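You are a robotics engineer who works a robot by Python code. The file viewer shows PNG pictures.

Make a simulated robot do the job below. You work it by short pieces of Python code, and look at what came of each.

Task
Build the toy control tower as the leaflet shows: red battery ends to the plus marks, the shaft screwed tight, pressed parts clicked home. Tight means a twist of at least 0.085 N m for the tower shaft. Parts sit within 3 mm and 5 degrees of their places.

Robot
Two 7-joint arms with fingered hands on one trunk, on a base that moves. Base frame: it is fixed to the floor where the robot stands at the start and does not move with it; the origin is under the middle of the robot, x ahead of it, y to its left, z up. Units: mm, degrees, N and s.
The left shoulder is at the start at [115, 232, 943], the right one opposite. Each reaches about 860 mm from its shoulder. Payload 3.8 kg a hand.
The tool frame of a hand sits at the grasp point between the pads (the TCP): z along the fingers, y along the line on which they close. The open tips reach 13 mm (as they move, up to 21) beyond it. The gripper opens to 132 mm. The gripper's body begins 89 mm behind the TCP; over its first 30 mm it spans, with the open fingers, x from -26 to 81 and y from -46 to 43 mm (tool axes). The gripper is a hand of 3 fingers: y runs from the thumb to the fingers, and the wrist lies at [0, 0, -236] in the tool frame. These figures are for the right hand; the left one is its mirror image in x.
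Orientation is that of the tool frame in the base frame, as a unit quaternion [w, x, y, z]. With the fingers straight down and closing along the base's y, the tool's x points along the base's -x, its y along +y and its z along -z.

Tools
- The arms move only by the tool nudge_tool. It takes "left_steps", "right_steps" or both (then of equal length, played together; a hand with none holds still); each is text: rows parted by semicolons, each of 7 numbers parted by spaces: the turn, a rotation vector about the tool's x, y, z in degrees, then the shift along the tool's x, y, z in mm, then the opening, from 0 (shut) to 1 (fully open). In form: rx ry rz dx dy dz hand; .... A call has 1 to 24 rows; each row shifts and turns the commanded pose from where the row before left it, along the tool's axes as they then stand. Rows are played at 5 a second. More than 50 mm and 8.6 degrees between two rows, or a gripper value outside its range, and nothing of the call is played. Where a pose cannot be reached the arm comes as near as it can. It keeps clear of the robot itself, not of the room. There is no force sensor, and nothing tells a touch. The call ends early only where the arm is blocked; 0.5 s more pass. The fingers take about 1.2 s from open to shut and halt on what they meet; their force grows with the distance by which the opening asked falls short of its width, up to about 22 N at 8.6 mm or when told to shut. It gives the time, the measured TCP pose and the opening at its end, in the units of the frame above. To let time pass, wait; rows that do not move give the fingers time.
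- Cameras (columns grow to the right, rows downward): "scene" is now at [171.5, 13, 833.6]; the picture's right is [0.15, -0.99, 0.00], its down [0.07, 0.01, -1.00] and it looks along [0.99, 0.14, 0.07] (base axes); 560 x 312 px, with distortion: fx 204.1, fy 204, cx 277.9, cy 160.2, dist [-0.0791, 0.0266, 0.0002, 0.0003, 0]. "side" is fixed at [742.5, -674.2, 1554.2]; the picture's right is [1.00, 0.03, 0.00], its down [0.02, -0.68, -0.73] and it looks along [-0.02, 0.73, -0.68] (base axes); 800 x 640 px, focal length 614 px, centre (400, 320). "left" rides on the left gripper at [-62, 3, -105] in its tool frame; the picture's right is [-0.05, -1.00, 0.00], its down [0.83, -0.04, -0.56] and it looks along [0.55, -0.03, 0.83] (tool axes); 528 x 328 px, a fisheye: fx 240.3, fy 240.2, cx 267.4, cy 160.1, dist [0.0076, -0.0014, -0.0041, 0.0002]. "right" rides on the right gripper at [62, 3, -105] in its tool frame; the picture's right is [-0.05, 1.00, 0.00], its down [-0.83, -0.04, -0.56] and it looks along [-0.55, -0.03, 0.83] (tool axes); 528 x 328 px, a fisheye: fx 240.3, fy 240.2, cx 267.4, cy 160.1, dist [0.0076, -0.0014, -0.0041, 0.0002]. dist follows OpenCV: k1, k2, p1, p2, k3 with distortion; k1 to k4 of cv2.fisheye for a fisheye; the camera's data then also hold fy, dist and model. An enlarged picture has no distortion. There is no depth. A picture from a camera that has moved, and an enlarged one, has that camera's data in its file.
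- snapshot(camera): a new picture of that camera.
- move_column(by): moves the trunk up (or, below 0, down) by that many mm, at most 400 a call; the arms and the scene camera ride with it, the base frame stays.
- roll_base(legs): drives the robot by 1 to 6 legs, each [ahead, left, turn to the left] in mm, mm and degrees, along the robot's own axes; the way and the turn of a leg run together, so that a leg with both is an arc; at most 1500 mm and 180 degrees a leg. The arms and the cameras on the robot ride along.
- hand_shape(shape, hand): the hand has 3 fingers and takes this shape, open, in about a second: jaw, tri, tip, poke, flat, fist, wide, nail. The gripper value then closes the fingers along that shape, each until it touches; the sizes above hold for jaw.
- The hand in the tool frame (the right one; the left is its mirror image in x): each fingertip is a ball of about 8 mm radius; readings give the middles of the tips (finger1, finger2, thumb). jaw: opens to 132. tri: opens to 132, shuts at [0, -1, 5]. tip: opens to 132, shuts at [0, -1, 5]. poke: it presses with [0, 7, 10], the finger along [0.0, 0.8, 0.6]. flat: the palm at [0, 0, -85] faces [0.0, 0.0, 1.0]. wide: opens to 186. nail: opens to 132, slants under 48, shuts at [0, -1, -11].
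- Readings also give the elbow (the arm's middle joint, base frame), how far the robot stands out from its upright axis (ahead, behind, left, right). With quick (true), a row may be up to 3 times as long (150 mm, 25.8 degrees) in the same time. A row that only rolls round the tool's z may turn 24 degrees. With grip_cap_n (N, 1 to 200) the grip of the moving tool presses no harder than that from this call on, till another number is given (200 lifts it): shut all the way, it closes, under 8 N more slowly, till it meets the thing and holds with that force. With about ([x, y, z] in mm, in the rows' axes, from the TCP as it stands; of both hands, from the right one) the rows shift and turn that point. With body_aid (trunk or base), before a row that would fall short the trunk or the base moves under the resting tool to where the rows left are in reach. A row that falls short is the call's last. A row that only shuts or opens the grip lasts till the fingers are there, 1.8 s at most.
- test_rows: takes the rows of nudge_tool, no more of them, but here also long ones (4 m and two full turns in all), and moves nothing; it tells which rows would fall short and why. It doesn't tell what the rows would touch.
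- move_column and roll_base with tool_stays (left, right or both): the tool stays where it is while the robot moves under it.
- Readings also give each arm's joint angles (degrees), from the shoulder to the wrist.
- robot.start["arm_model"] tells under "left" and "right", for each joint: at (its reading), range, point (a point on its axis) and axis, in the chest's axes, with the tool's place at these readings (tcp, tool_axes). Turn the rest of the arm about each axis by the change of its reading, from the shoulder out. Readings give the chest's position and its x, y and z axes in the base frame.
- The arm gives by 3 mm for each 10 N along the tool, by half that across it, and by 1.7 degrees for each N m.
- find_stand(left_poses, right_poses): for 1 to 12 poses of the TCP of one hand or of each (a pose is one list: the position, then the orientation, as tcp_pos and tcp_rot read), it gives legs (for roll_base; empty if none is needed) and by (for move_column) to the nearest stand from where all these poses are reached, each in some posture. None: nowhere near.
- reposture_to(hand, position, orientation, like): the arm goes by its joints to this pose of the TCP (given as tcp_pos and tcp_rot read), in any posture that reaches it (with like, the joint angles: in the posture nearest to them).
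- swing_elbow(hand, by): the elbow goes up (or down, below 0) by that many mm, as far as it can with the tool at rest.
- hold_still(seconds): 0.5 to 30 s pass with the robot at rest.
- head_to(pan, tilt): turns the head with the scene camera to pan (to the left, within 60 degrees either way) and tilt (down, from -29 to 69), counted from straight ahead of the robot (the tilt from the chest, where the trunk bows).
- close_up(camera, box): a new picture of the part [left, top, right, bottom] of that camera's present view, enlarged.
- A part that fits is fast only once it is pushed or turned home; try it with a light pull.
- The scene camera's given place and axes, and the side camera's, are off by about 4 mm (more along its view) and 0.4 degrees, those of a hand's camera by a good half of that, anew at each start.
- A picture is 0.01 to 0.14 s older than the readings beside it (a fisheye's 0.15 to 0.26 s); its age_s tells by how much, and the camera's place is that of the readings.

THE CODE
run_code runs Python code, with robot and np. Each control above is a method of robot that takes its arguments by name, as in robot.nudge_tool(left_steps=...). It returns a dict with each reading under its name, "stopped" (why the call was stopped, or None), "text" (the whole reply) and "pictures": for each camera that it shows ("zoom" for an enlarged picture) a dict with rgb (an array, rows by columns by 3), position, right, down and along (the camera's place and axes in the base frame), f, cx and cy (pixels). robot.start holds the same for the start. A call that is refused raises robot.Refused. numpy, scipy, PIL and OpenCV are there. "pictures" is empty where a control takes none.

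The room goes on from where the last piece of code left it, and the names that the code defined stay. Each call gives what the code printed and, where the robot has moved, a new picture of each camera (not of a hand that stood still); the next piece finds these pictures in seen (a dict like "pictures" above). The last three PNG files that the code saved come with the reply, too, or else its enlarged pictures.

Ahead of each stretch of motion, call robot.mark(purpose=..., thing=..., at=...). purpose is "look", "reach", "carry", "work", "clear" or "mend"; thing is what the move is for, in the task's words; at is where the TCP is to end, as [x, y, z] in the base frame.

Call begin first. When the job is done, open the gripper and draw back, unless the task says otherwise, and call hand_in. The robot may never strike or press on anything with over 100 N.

Request:
begin()

```text
The code runs in /workdir/runs/start0.
clock: 0.0
left_tcp_pos: [435.1, 56.1, 1009.9]
left_tcp_rot: [0.0, -0.001, 1.0, 0.0]
left_finger_gap: 132.2
left_shape: jaw
left_fingertips: [[-12.0, 74.4, 5.2], [12.1, 74.0, 4.3], [0.3, -74.9, 4.5]]
left_joint angles: [152.1, 52.6, -62.7, 91.8, -58.4, 115.2, -6.1]
left_elbow: [383.1, 316.1, 1103.9]
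right_tcp_pos: [468.9, -258.8, 1002.3]
right_tcp_rot: [0.001, 0.0, 1.0, 0.0]
right_finger_gap: 131.9
right_shape: jaw
right_fingertips: [[12.6, 73.9, 4.6], [-12.0, 74.0, 4.6], [-0.8, -74.9, 3.5]]
right_joint angles: [159.7, 82.5, -82.6, 95.4, -58.8, 115.2, 143.4]
right_elbow: [292.6, -454.3, 1095.9]
trunk travel left (down, up): [-225.0, 257.0]
robot x, y, heading: [-3.6, -0.4, 0.4]
stands out: [523.0, 301.0, 386.0, 522.0]
chest position: [68.7, 0.0, 931.4]
chest axes: [[0.8015, 0.0, -0.598], [0.0, 1.0, 0.0], [0.598, 0.0, 0.8015]]
head pan, tilt: [8.3, -3.9]
at 0 s; pictures: scene, right, left, side
```

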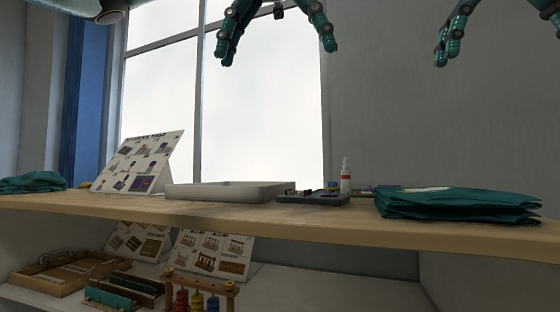

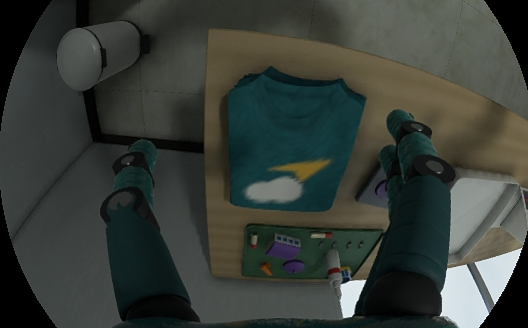

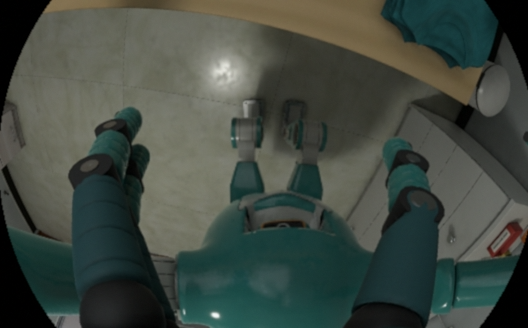

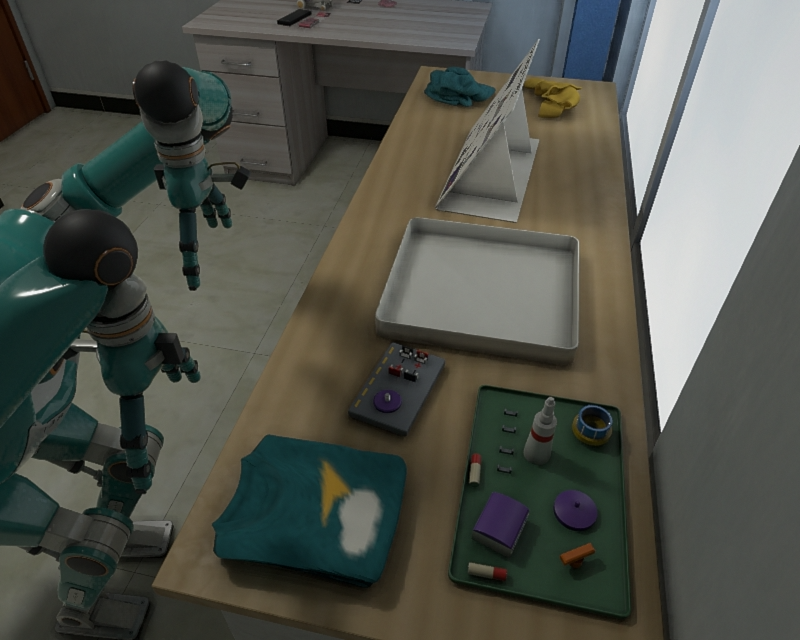

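```python
from PIL import Image
import cv2, json
print(robot.start.keys())
print(robot.start['text'])
print(json.dumps(robot.start['arm_model'],default=str))
def sv(r,name,key='zoom'):
    p=r['pictures'][key]; Image.fromarray(p['rgb']).save(name); return p
r=robot.close_up(camera='scene',box=[85,120,195,205]); p=sv(r,'a.png'); print({k:v for k,v in p.items() if k!='rgb'},p['rgb'].shape)
r=robot.close_up(camera='side',box=[440,375,640,625]); pt=sv(r,'b.png')
r=robot.close_up(camera='side',box=[335,330,465,445]); pb=sv(r,'c.png')
```

```text
dict_keys(['stopped', 'text', 'clock', 'left_tcp_pos', 'left_tcp_rot', 'left_finger_gap', 'left_shape', 'left_fingertips', 'left_joint angles', 'left_elbow', 'right_tcp_pos', 'right_tcp_rot', 'right_finger_gap', 'right_shape', 'right_fingertips', 'right_joint angles', 'right_elbow', 'trunk travel left (down, up)', 'robot x, y, heading', 'stands out', 'chest position', 'chest axes', 'head pan, tilt', 'pictures', 'arm_model'])
clock: 0.0
left_tcp_pos: [435.1, 56.1, 1009.9]
left_tcp_rot: [0.0, -0.001, 1.0, 0.0]
left_finger_gap: 132.2
left_shape: jaw
left_fingertips: [[-12.0, 74.4, 5.2], [12.1, 74.0, 4.3], [0.3, -74.9, 4.5]]
left_joint angles: [152.1, 52.6, -62.7, 91.8, -58.4, 115.2, -6.1]
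left_elbow: [383.1, 316.1, 1103.9]
right_tcp_pos: [468.9, -258.8, 1002.3]
right_tcp_rot: [0.001, 0.0, 1.0, 0.0]
right_finger_gap: 131.9
right_shape: jaw
right_fingertips: [[12.6, 73.9, 4.6], [-12.0, 74.0, 4.6], [-0.8, -74.9, 3.5]]
right_joint angles: [159.7, 82.5, -82.6, 95.4, -58.8, 115.2, 143.4]
right_elbow: [292.6, -454.3, 1095.9]
trunk travel left (down, up): [-225.0, 257.0]
robot x, y, heading: [-3.6, -0.4, 0.4]
stands out: [523.0, 301.0, 386.0, 522.0]
chest position: [68.7, 0.0, 931.4]
chest axes: [[0.8015, 0.0, -0.598], [0.0, 1.0, 0.0], [0.598, 0.0, 0.8015]]
head pan, tilt: [8.3, -3.9]
{"left": {"at": [152.05, 52.58, -62.65, 91.78, -58.43, 115.16, -6.14], "range": [[-66.0, 170.0], [-23.0, 147.0], [-147.0, 147.0], [2.0, 144.0], [-164.0, 164.0], [-115.0, 115.0], [-172.0, 172.0]], "point": [[20.0, 173.9, 0.0], [29.6, 231.6, 36.7], [66.5, 264.5, 119.8], [147.9, 315.0, 326.3], [142.2, 238.6, 390.1], [106.4, 56.5, 470.8], [139.3, 56.5, 426.7]], "axis": [[0.0, -0.9553, -0.2955], [-0.8834, -0.1385, 0.4477], [-0.382, -0.3405, -0.8591], [0.9093, -0.3043, -0.2838], [0.1766, 0.8998, -0.3989], [0.797, 0.1071, 0.5944], [-0.5978, 0.0002, 0.8016]], "slides": [false, false, false, false, false, false, false], "tcp": [247.7, 56.4, 281.3], "tool_axes": [[-0.8016, -0.0001, -0.5978], [0.0, 1.0, -0.0003], [0.5978, -0.0002, -0.8016]]}, "right": {"at": [159.68, 82.49, -82.58, 95.42, -58.76, 115.16, 143.39], "range": [[-66.0, 170.0], [-23.0, 147.0], [-147.0, 147.0], [2.0, 144.0], [-164.0, 164.0], [-115.0, 115.0], [-172.0, 172.0]], "point": [[20.0, -173.9, 0.0], [27.1, -231.2, 37.8], [41.1, -304.0, 99.9], [79.5, -454.2, 266.5], [101.2, -405.3, 350.7], [137.1, -258.2, 485.0], [170.0, -258.2, 441.0]], "axis": [[0.0, -0.9553, 0.2955], [0.9378, -0.1026, -0.3317], [0.1451, -0.7521, 0.6429], [-0.9707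, 0.0177, 0.2398], [0.1772, 0.7269, 0.6635], [-0.6424, 0.5962, -0.4816], [0.5996, -0.0005, -0.8003]], "slides": [false, false, false, false, false, false, false], "tcp": [278.8, -258.3, 295.8], "tool_axes": [[-0.8003, -0.0002, -0.5996], [0.0002, 1.0, -0.0005], [0.5996, -0.0005, -0.8003]]}}
{'position': array([171.5,  13. , 833.6]), 'right': array([ 0.1451, -0.9894,  0.    ]), 'down': array([ 0.0675,  0.0099, -0.9977]), 'along': array([0.9871, 0.1448, 0.0682]), 'f': 708.4, 'cx': 779.7, 'cy': 147.5, 'age_s': 0.023} (312, 560, 3)
at 0 s; pictures: a.png, b.png, c.png
```

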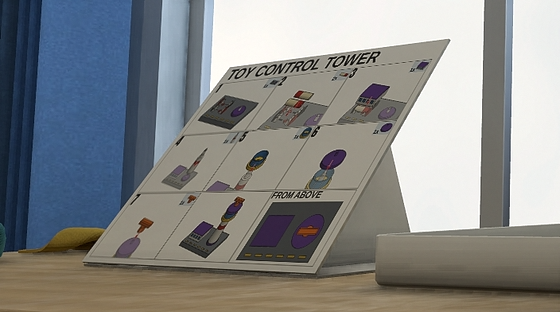

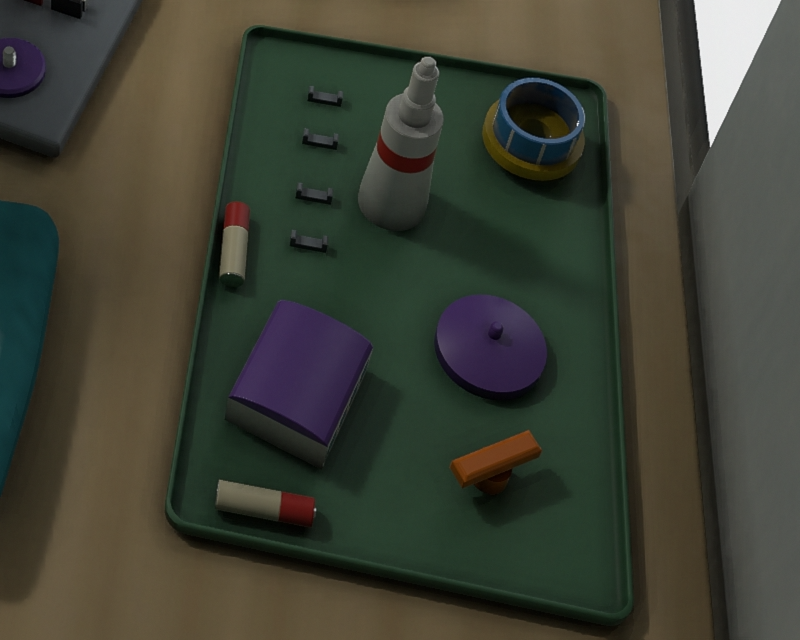

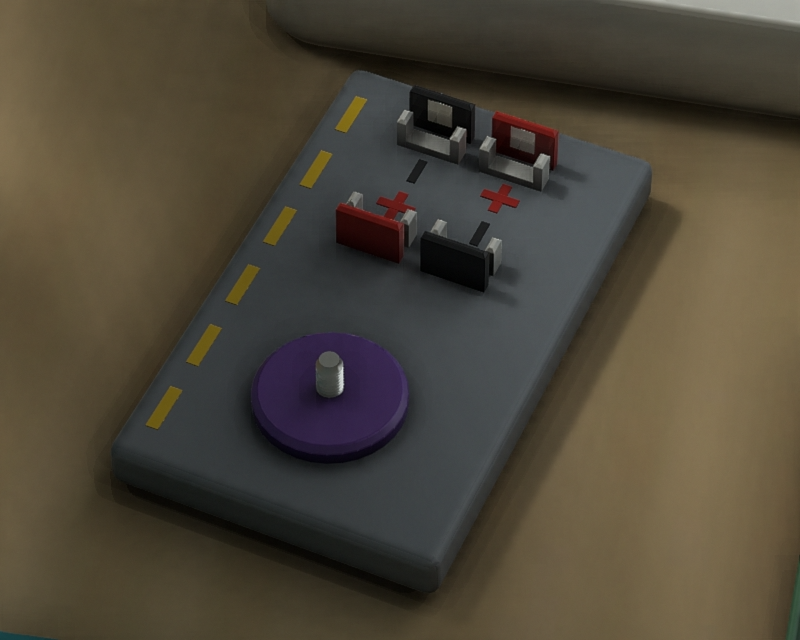

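```python
def up(img,k=2): return cv2.resize(img,None,fx=k,fy=k,interpolation=cv2.INTER_CUBIC)
ims=[]
for i,b in enumerate([[105,125,190,172],[95,148,180,195]]):
    r=robot.close_up(camera='scene',box=b); p=r['pictures']['zoom']; print(p['f'],p['rgb'].shape)
    Image.fromarray(up(p['rgb'],2.5)).save(f'l{i}.png')
```

```text
1237.2 (312, 560, 3)
1228.0 (312, 560, 3)
at 0 s; pictures: l0.png, l1.png
```

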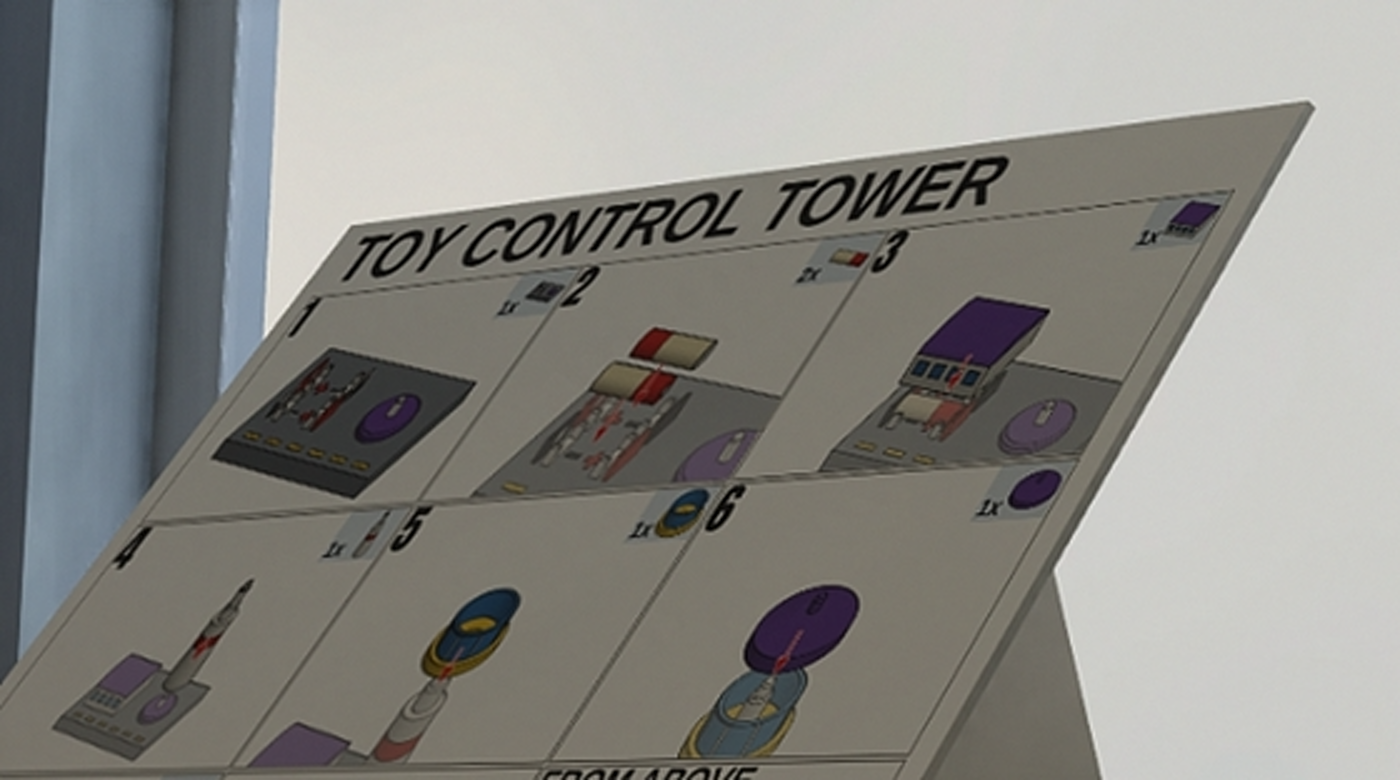

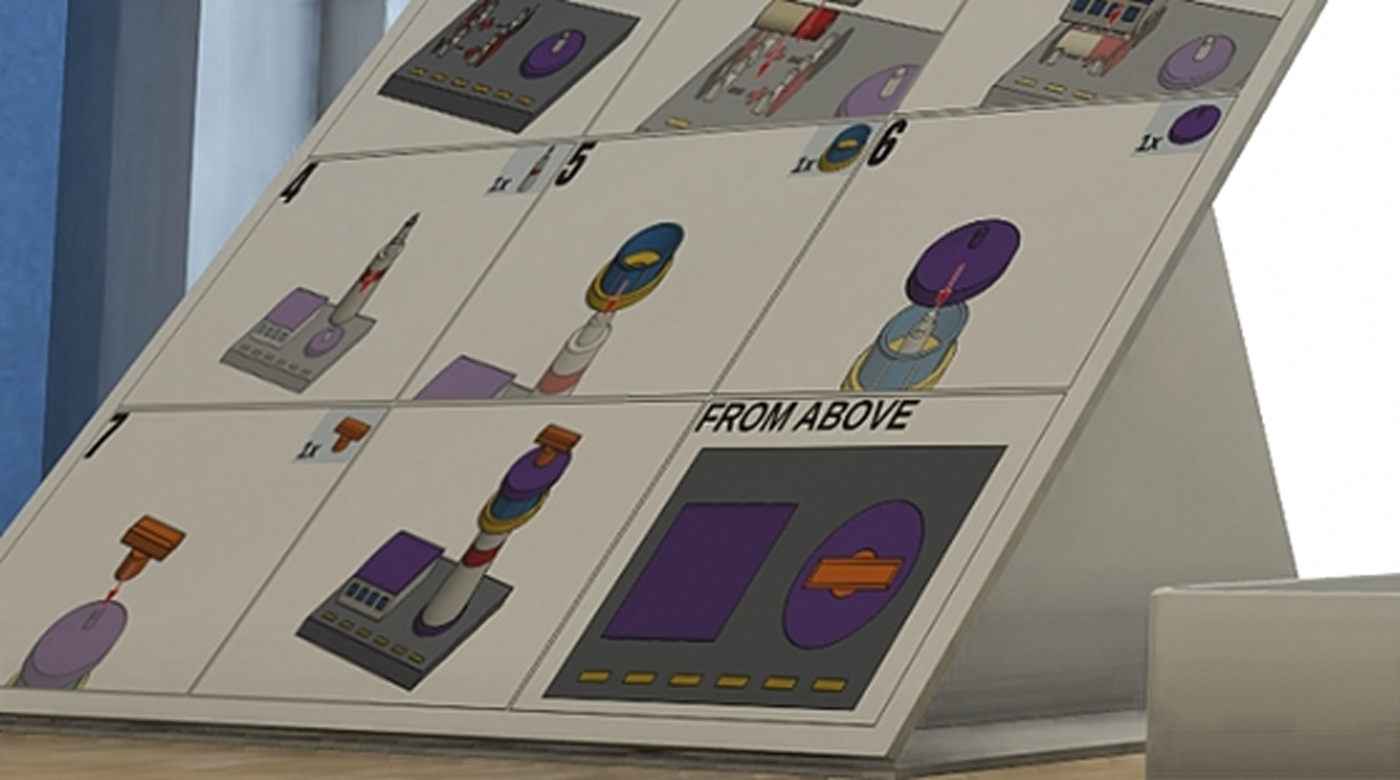

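```python
def proj(p,X):
    d=np.array(X,float)-p['position']; 
    z=d@p['along']; return np.stack([p['cx']+p['f']*(d@p['right'])/z, p['cy']+p['f']*(d@p['down'])/z],-1)
def ray(p,u,v):
    d=p['along']+p['right']*(u-p['cx'])/p['f']+p['down']*(v-p['cy'])/p['f']; return d/np.linalg.norm(d)
def onz(p,u,v,z):
    d=ray(p,u,v); return p['position']+d*(z-p['position'][2])/d[2]
def tri(obs):
    A=np.zeros((3,3));b=np.zeros(3)
    for p,u,v in obs:
        d=ray(p,u,v);M=np.eye(3)-np.outer(d,d);A+=M;b+=M@p['position']
    X=np.linalg.solve(A,b)
    res=[np.linalg.norm(np.cross(X-p['position'],ray(p,u,v))) for p,u,v in obs]
    return X,res
r=robot.close_up(camera='scene',box=[85,120,195,205]); pl=r['pictures']['zoom']
cs=[(223,68),(450,39),(315,275),(84,263)]
rays=[ray(pl,*c) for c in cs]
W,H=1500,1150
out=np.zeros((H,W,3),np.float32); wt=np.zeros((H,W,1),np.float32)
for b in [[105,125,190,172],[95,148,180,195],[85,155,170,202],[110,135,195,182]]:
  for k in range(3):
    p=robot.close_up(camera='scene',box=b)['pictures']['zoom']
    src=np.float32([proj(p,p['position']+d*500) for d in rays])
    Hm=cv2.getPerspectiveTransform(src,np.float32([(0,0),(W,0),(W,H),(0,H)]))
    im=p['rgb'].astype(np.float32)
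    w=cv2.warpPerspective(np.ones(im.shape[:2],np.float32),Hm,(W,H),flags=cv2.INTER_NEAREST)
    w=cv2.erode(w,np.ones((15,15)))[...,None]
    o=cv2.warpPerspective(im,Hm,(W,H),flags=cv2.INTER_CUBIC)
    o*=200/np.percentile(o[w[...,0]>0].mean(-1),70)
    out+=o*w; wt+=w
Image.fromarray(np.clip(out/np.maximum(wt,1),0,255).astype(np.uint8)).save('leaf.png')
```

```text
at 0 s; pictures: leaf.png
```

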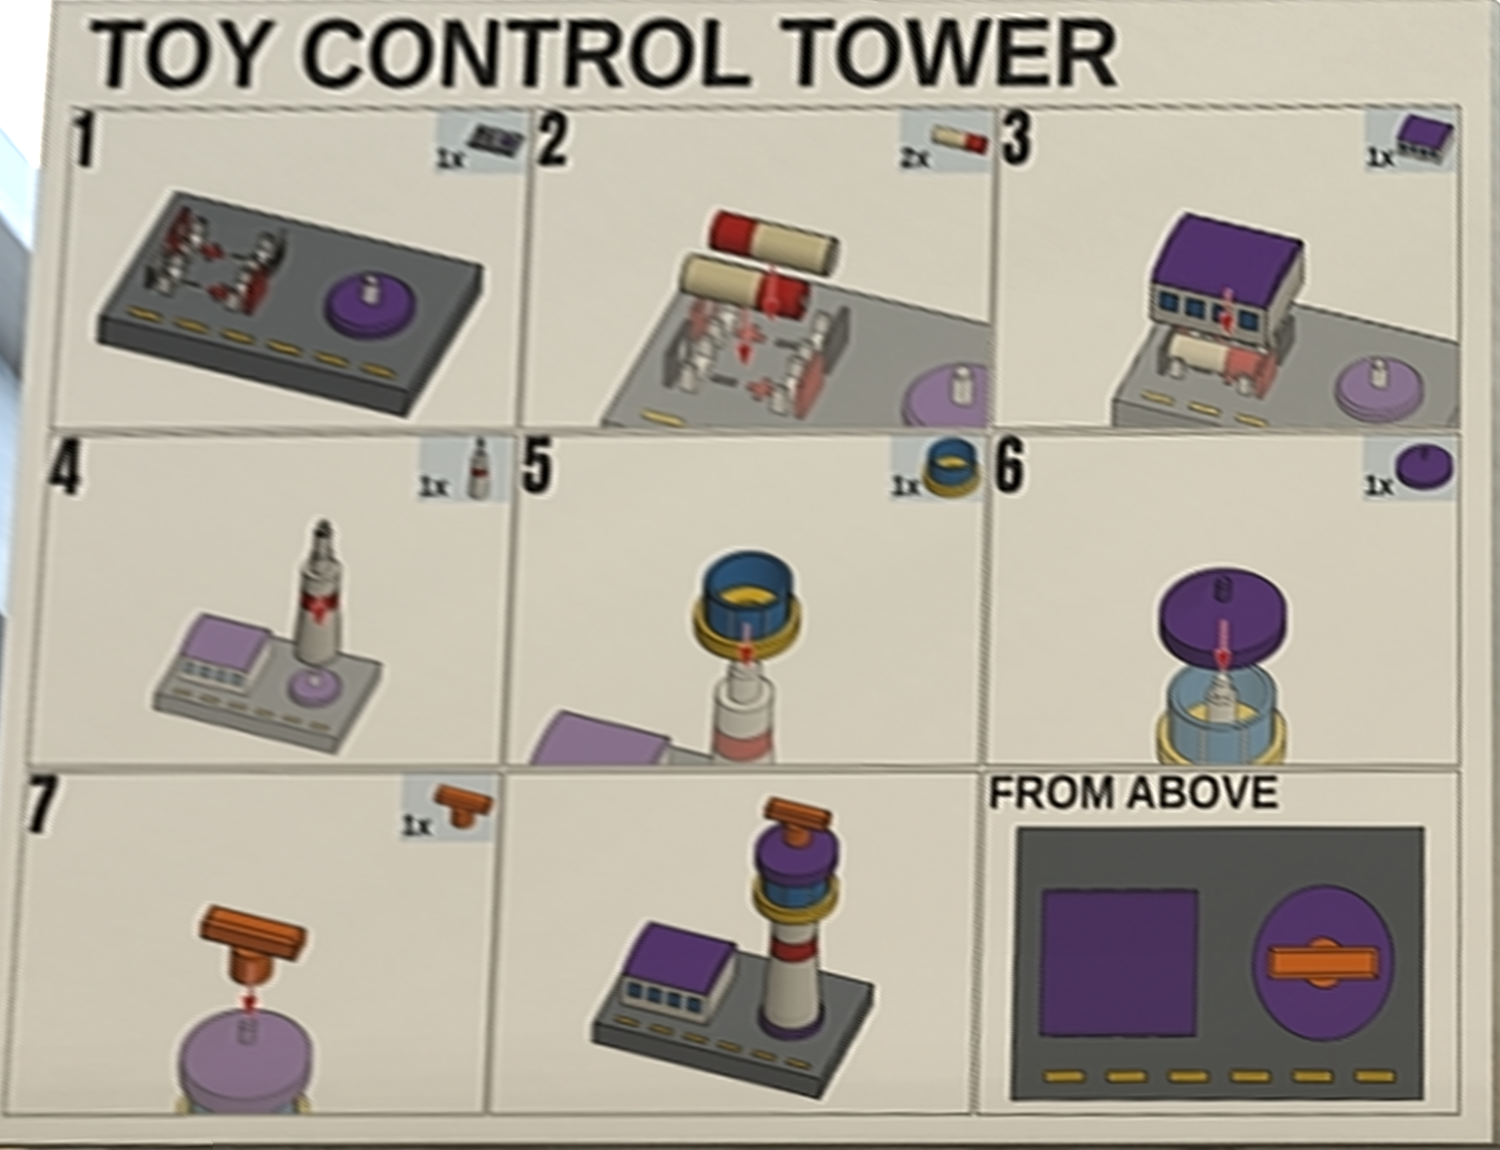

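```python
def cu(cam,box,name=None,k=1):
    p=robot.close_up(camera=cam,box=box)['pictures']['zoom']
    if name: Image.fromarray(up(p['rgb'],k) if k!=1 else p['rgb']).save(name)
    return p
s1=cu('scene',[272,155,382,215],'a.png',2)
r1=cu('right',[235,215,375,302],'b.png',2)
r2=cu('right',[340,150,430,225],'c.png',2)
for p in (s1,r1,r2): print({k:v for k,v in p.items() if k!='rgb'})
```

```text
{'position': array([171.5,  13. , 833.6]), 'right': array([ 0.1451, -0.9894,  0.    ]), 'down': array([ 0.0675,  0.0099, -0.9977]), 'along': array([0.9871, 0.1448, 0.0682]), 'f': 1015.1, 'cx': 29.4, 'cy': 29.5, 'age_s': 0.023}
{'position': array([ 407.6, -254.8, 1105.6]), 'right': array([ 5.200e-02,  9.987e-01, -8.000e-04]), 'down': array([ 0.8294, -0.0427,  0.5569]), 'along': array([ 0.5562, -0.0297, -0.8305]), 'f': 749.4, 'cx': 115.1, 'cy': -96.0, 'age_s': 0.177}
{'position': array([ 407.6, -254.8, 1105.6]), 'right': array([ 5.200e-02,  9.987e-01, -8.000e-04]), 'down': array([ 0.8294, -0.0427,  0.5569]), 'along': array([ 0.5562, -0.0297, -0.8305]), 'f': 1028.5, 'cx': -321.0, 'cy': 119.8, 'age_s': 0.177}
at 0 s; pictures: a.png, b.png, c.png
```

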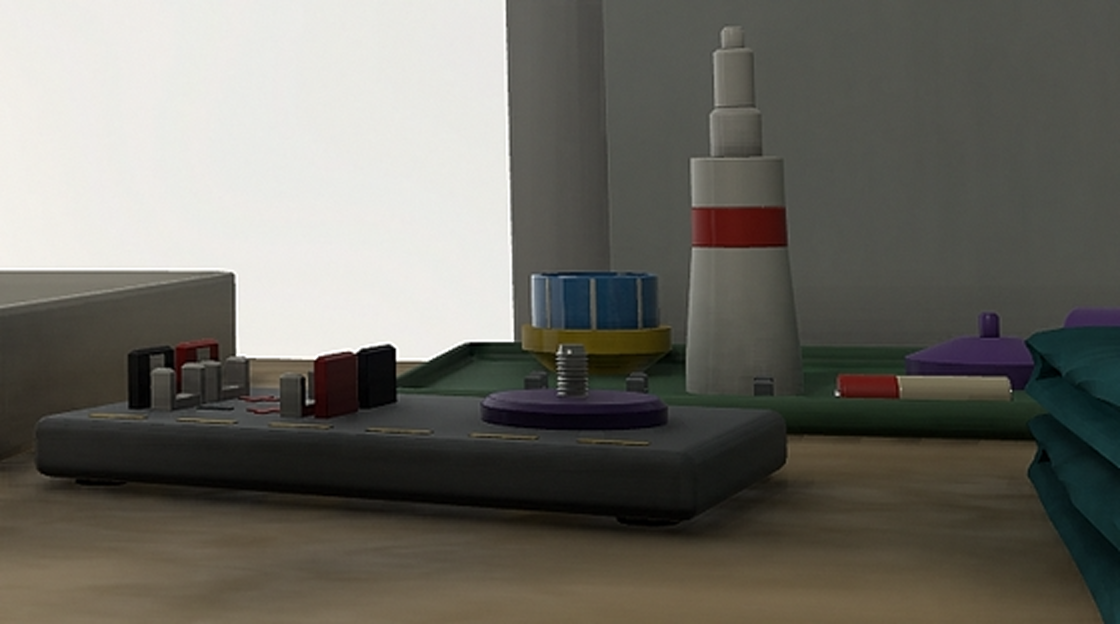

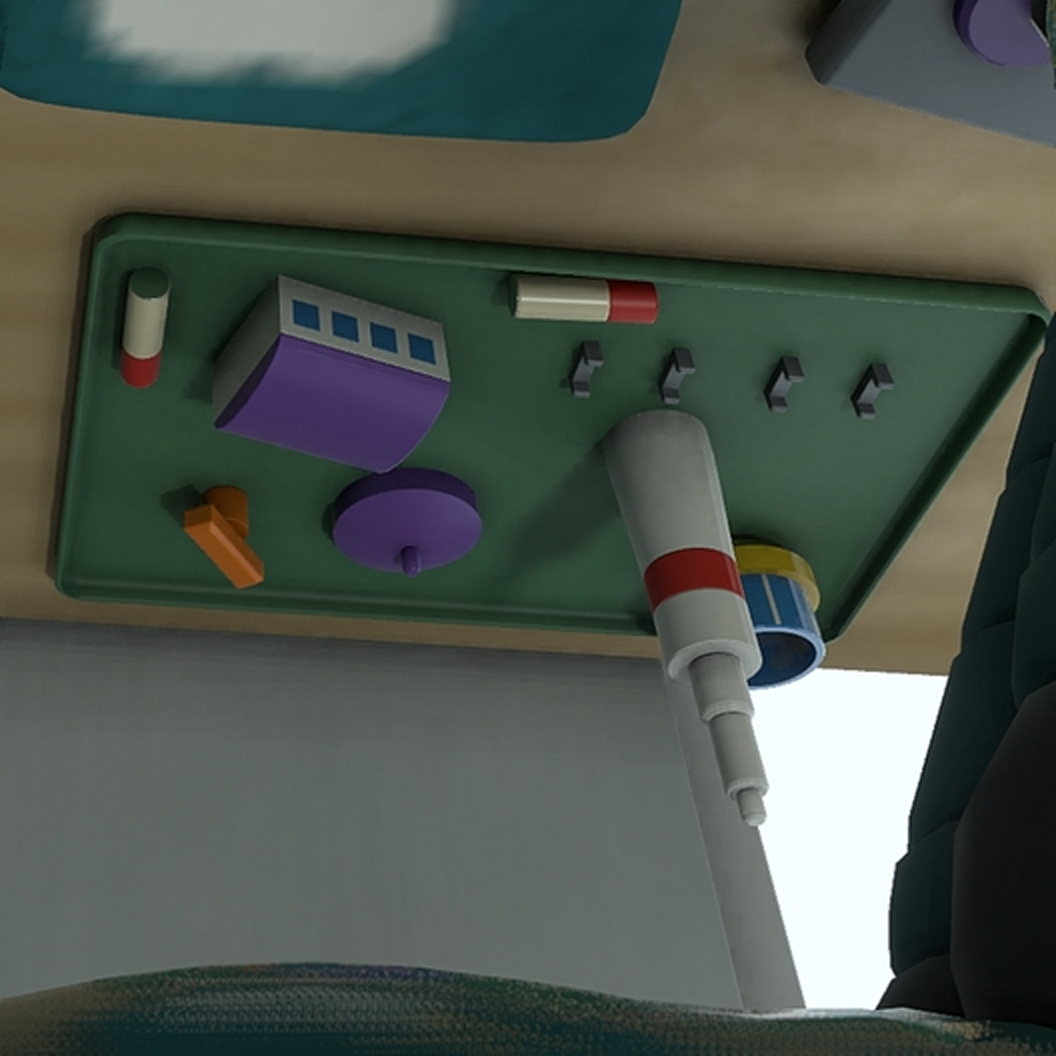

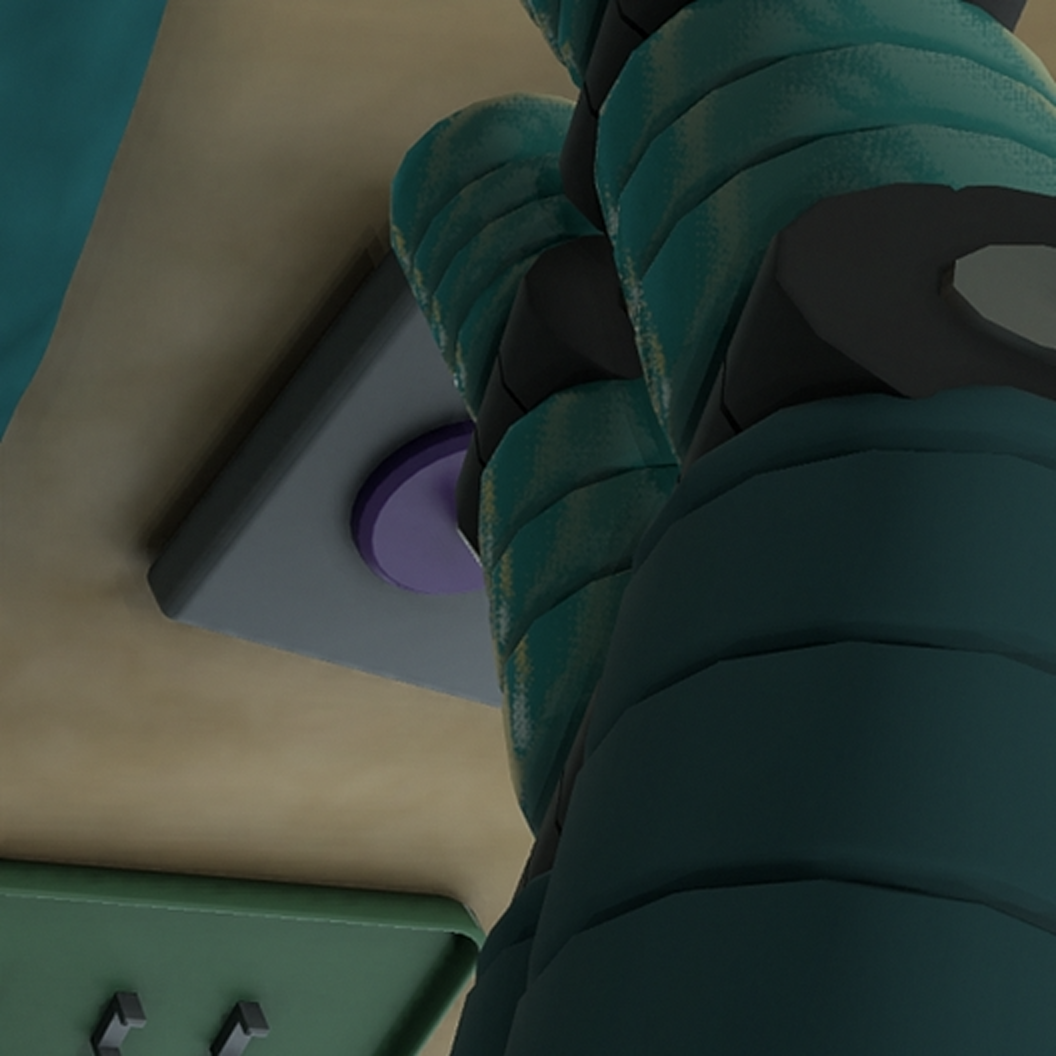

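```python
np.set_printoptions(precision=1,suppress=True)
def T(name,*obs):
    X,res=tri(obs); print(name,X,np.round(res,1)); return X
T('shaft top',(pt,428,62),(s1,366,14),(r1,377,409))
T('shaft top',(pt,428,62),(s1,366,14))
T('shaft top',(pt,428,62),(r1,377,409))
T('roof peg',(pt,496,326),(s1,494.5,156.5),(r1,205.5,284))
T('stud',(pb,329,359),(s1,285.5,172.5))
T('cab top',(pt,541,106),(s1,297.5,137))
T('bat1 +',(pt,238,205),(s1,418,194),(r1,328,151))
T('bat1 -',(pt,232,280),(s1,506,195),(r1,256,149))
T('bat2 -',(pt,218,496),(r1,74.5,141))
T('bat2 +',(pt,315,511),(r1,70,188))
T('bld FR bot',(pt,227,418),(r1,140,138))
T('bld FR top',(pt,229,397),(r1,140,168))
T('bld BR top',(pt,328,446),(r1,108,213))
T('bld BL top',(pt,372,346),(r1,193,236))
T('bld FL top',(pt,281,301),(r1,225,190))
T('radar',(pt,496,454),(r1,112,274))
T('base FL',(pb,355,72),(s1,20,208))
T('base FR',(pb,113,452),(s1,345,228))
T('base BR',(pb,438,568),(s1,392,207),(r2,85,307))
T('red plate top',(pb,370,214),(s1,168,177))
T('blk plate top',(pb,443,95),(s1,75,174))
```

```text
shaft top [ 934.2 -121.6  894.3] [1.5 1.1 1.8]
shaft top [ 934.7 -122.9  894.7] [0.7 0.7]
shaft top [ 935.5 -120.4  892.6] [1.2 1.2]
roof peg [ 973.9 -217.7  790.1] [1.7 1.6 2.8]
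stud [703.1 -40.1 796.5] [0.1 0.1]
cab top [1023.2  -81.3  803.5] [1.3 1.3]
bat1 + [ 841.2 -133.6  773.7] [1.2 1.2 2. ]
bat1 - [ 835.  -183.8  774.3] [1.7 1.3 2.5]
bat2 - [ 822.6 -306.5  770.8] [2.5 2.5]
bat2 + [ 870.9 -313.6  772.9] [2.6 2.6]
bld FR bot [ 829.8 -261.5  764.7] [2. 2.]
bld FR top [ 828.9 -262.4  789.6] [2.3 2.3]
bld BR top [ 878.1 -286.8  788.7] [2.7 2.7]
bld BL top [ 907.8 -228.2  788.5] [3.9 3.9]
bld FL top [ 860.5 -204.2  786.6] [1.4 1.4]
radar [ 963.6 -287.7  784.6] [1.5 1.5]
base FL [705.   96.2 776.2] [0. 0.]
base FR [641.6 -59.4 776.5] [0.1 0.1]
base BR [735.2 -96.6 776.8] [1.2 1.4 2.4]
red plate top [712.6  19.2 793. ] [0.4 0.4]
blk plate top [733.5  70.3 792.5] [0.4 0.4]
at 0 s; pictures: none, as the robot has not moved
```

```python
s2=cu('scene',[275,170,368,222],'a.png',2.5)
d1=cu('side',[445,435,578,541],'b.png',1.5)
d2=cu('side',[455,500,615,620],'c.png',1.5)
sd=robot.start['pictures']['side']
for n,uv in dict(FR=(152,588),FL=(420,67),BL=(616,81),BR=(662,600),FM=(290,318)).items(): print(n,onz(sd,*uv,758))
```

```text
FR [ 411.5 -340.8  758. ]
FL [ 747.1 1431.4  758. ]
BL [1383.8 1331.7  758. ]
BR [1066.8 -336.4  758. ]
FM [507.5 175.2 758. ]
at 0 s; pictures: a.png, b.png, c.png
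```

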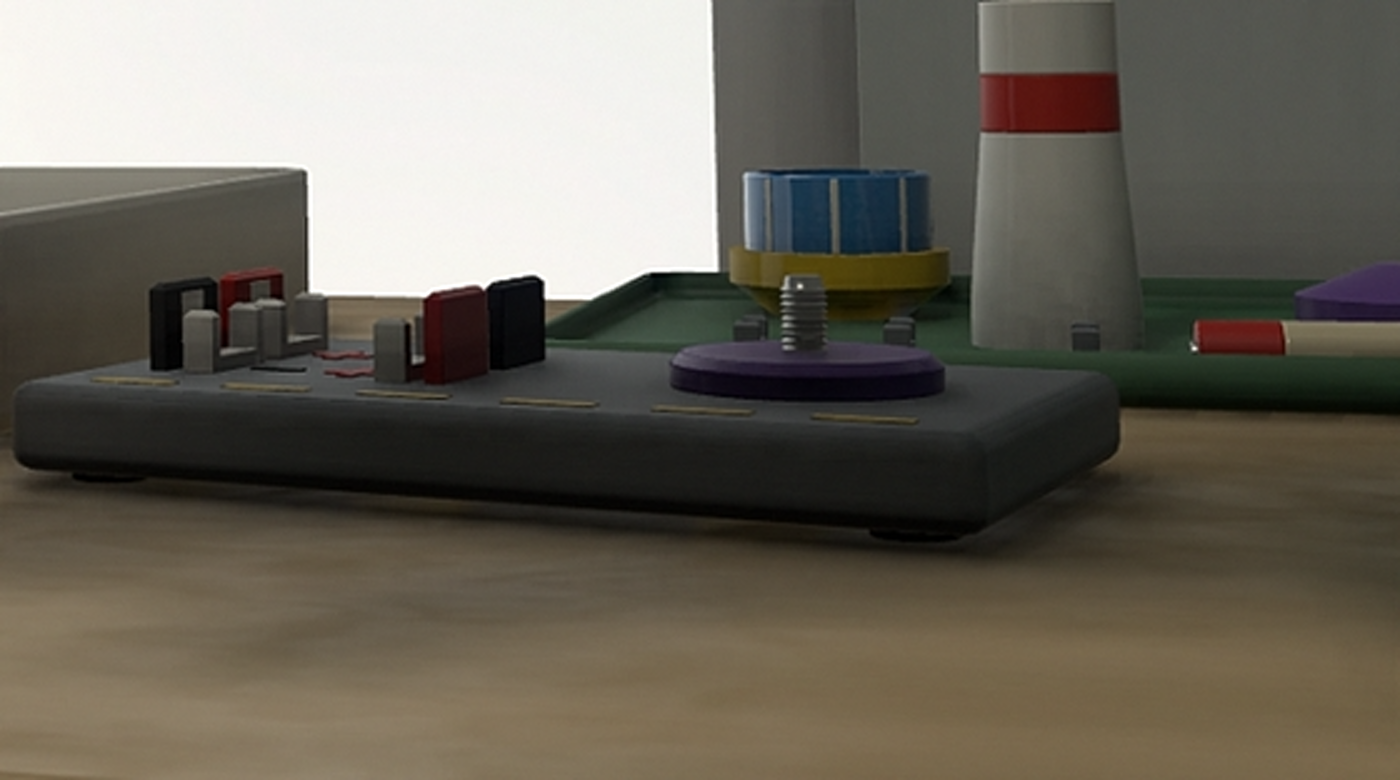

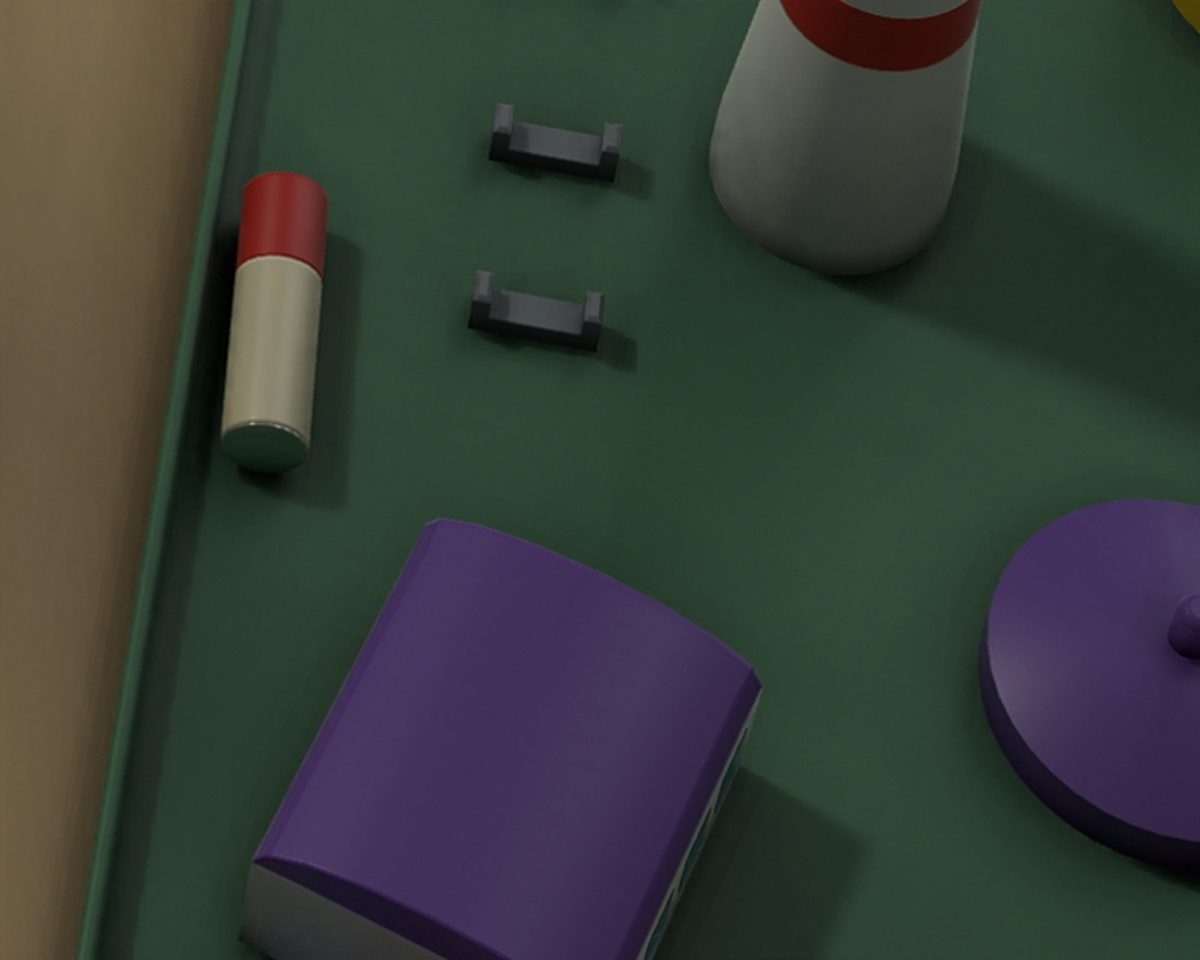

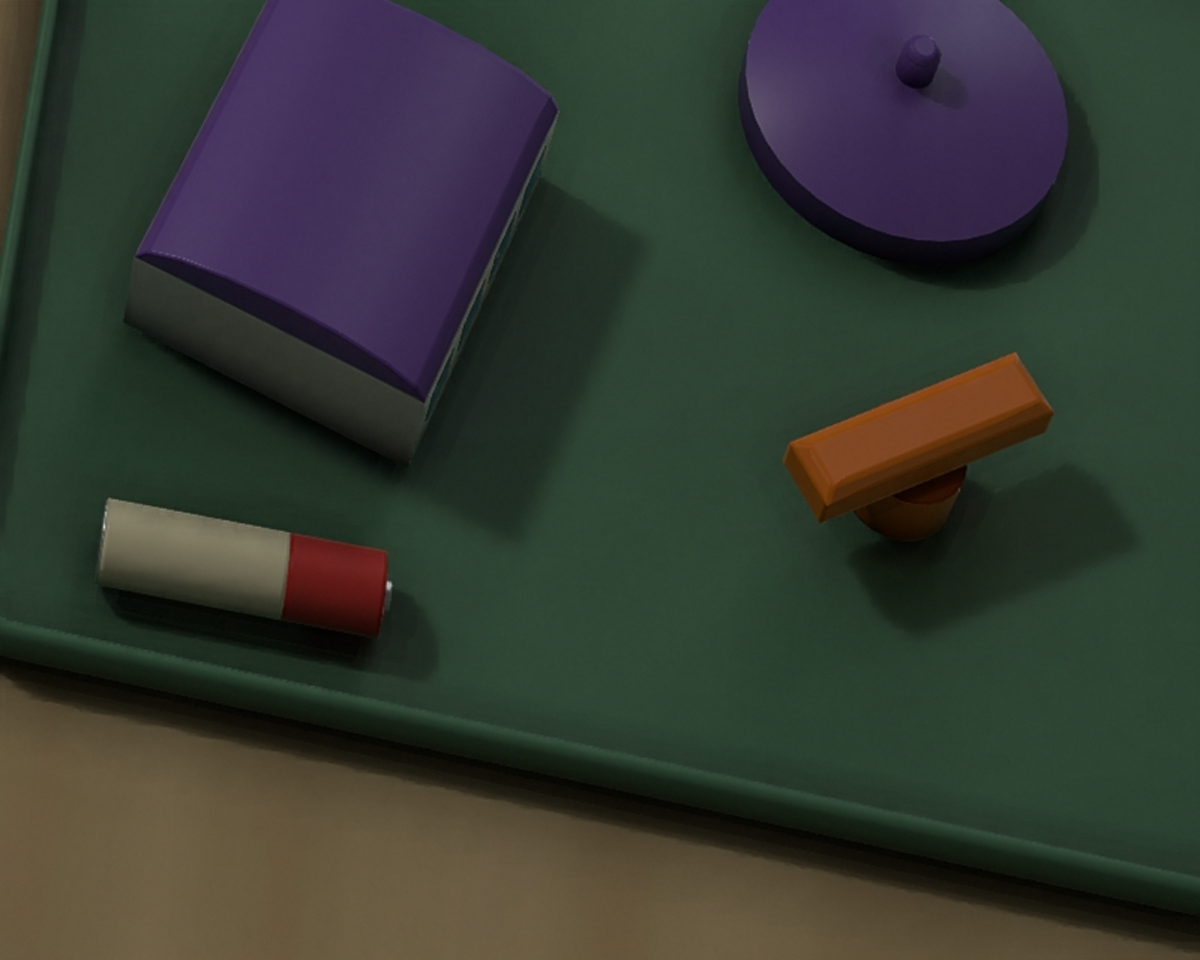

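```python
from scipy.spatial.transform import Rotation as Rot
def Rq(q): return Rot.from_quat([q[1],q[2],q[3],q[0]]).as_matrix()
def qR(R):
    q=Rot.from_matrix(R).as_quat(); return [float(q[3]),float(q[0]),float(q[1]),float(q[2])]
def Rz(a): return Rot.from_euler('z',a,degrees=True).as_matrix()
def Ry(a): return Rot.from_euler('y',a,degrees=True).as_matrix()
def Rx(a): return Rot.from_euler('x',a,degrees=True).as_matrix()
R0=np.diag([-1.,1,-1])
def down(yaw,tilt=0): return Rz(yaw)@Ry(-tilt)@R0   # tilt>0: fingers point forward (along yaw)
def pose(p,R): return [float(x) for x in p]+qR(R)
tests={'cab':[pose([1023,-81,790],down(0))],
'cab20':[pose([1023,-81,790],down(0,20))],
'roof':[pose([974,-218,770],down(0))],
'radar':[pose([963,-288,780],down(20))],
'all':[pose([1023,-81,790],down(0)),pose([974,-218,770],down(0)),pose([963,-288,780],down(20)),pose([703,-40,950],down(0)),pose([720,45,790],down(68)),pose([846,-310,770],down(-10))]}
for k,v in tests.items():
    try:
        r=robot.find_stand(right_poses=v); print(k,r['text'])
    except Exception as e: print(k,'ERR',e)
a=cu('side',[0,150,330,640],'a.png',1.5)
```

```text
cab legs: [[300.0, 225.0, 0.0], [0.0, 0.0, 30.0]]
by: 0.0
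cab20 legs: [[300.0, 225.0, 0.0], [0.0, 0.0, 15.0]]
by: 0.0
roof legs: [[225.0, -150.0, 0.0], [0.0, 0.0, 60.0]]
by: 0.0
radar legs: [[225.0, -150.0, 0.0], [0.0, 0.0, 60.0]]
by: 0.0
all legs: [[225.0, -150.0, 0.0], [0.0, 0.0, 60.0]]
by: 0.0
at 0 s; pictures: scene, side, a.png
```

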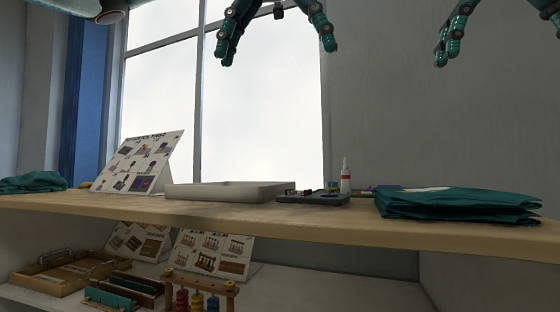

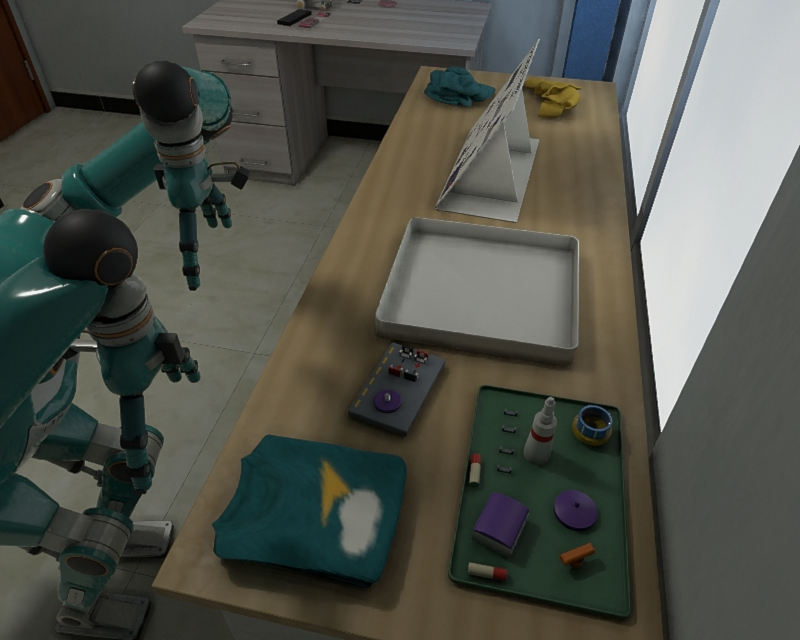

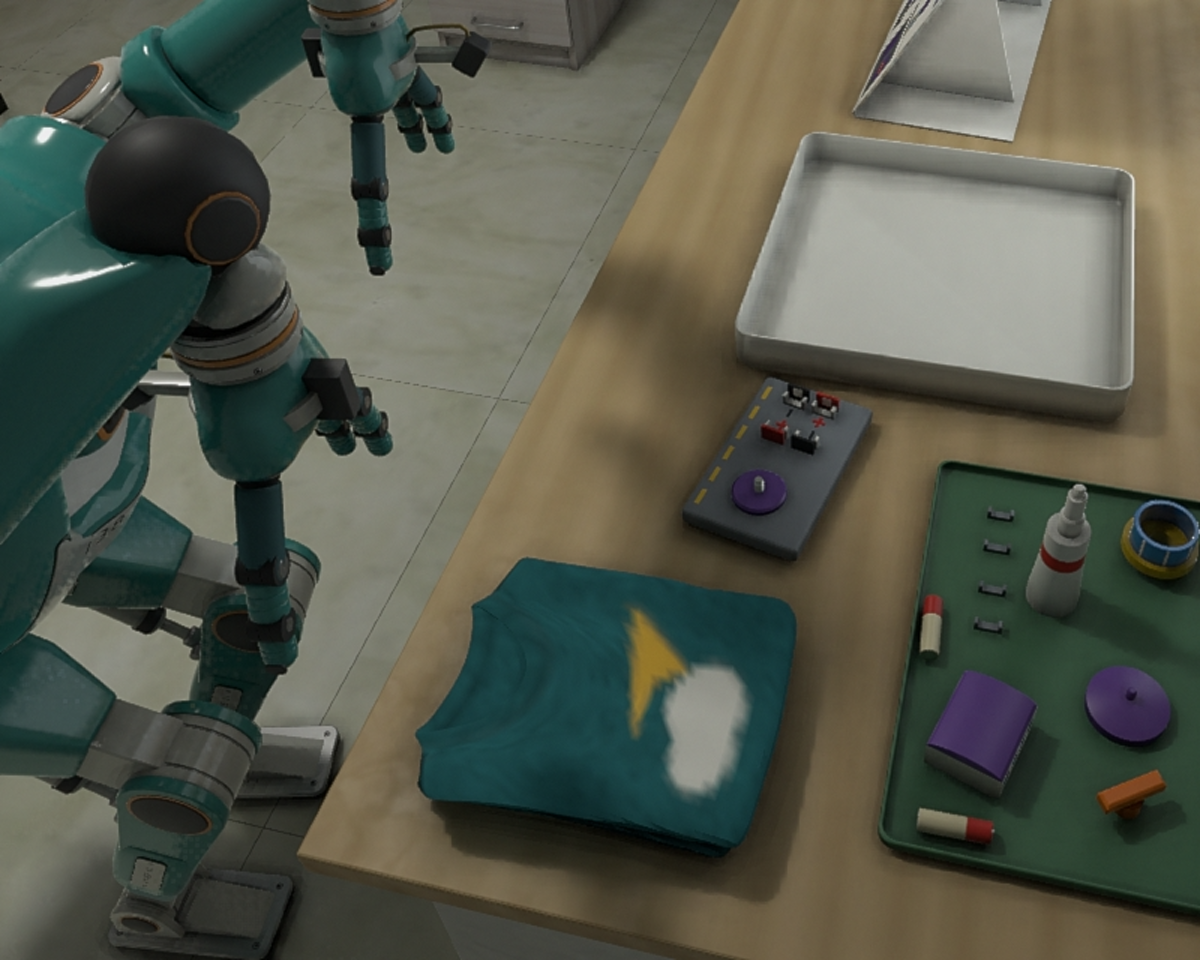

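```python
l1=cu('left',[200,70,360,260],'a.png',1.5)
s3=cu('scene',[200,190,560,312],'b.png',2)
for hd in (0,15,30,45):
    pass
v=[pose([1023,-81,790],down(0,15)),pose([974,-218,770],down(0,15)),pose([963,-288,780],down(20,15)),pose([703,-40,950],down(0)),pose([720,45,790],down(68)),pose([846,-310,770],down(-10))]
print(robot.find_stand(right_poses=v)['text'])
print(robot.find_stand(right_poses=v,left_poses=[pose([720,45,810],down(-50,30))])['text'])
print(robot.find_stand(right_poses=[pose([846,-310,770],down(-10)),pose([703,-40,950],down(0)),pose([720,45,790],down(68)),pose([934,-121,860],down(0))])['text'])
```

```text
legs: [[225.0, 0.0, 0.0], [0.0, 0.0, 30.0]]
by: 0.0
legs: [[225.0, 0.0, 0.0], [0.0, 0.0, 30.0]]
by: 0.0
legs: [[225.0, 0.0, 0.0], [0.0, 0.0, 30.0]]
by: 0.0
at 0 s; pictures: scene, side, a.png, b.png
```

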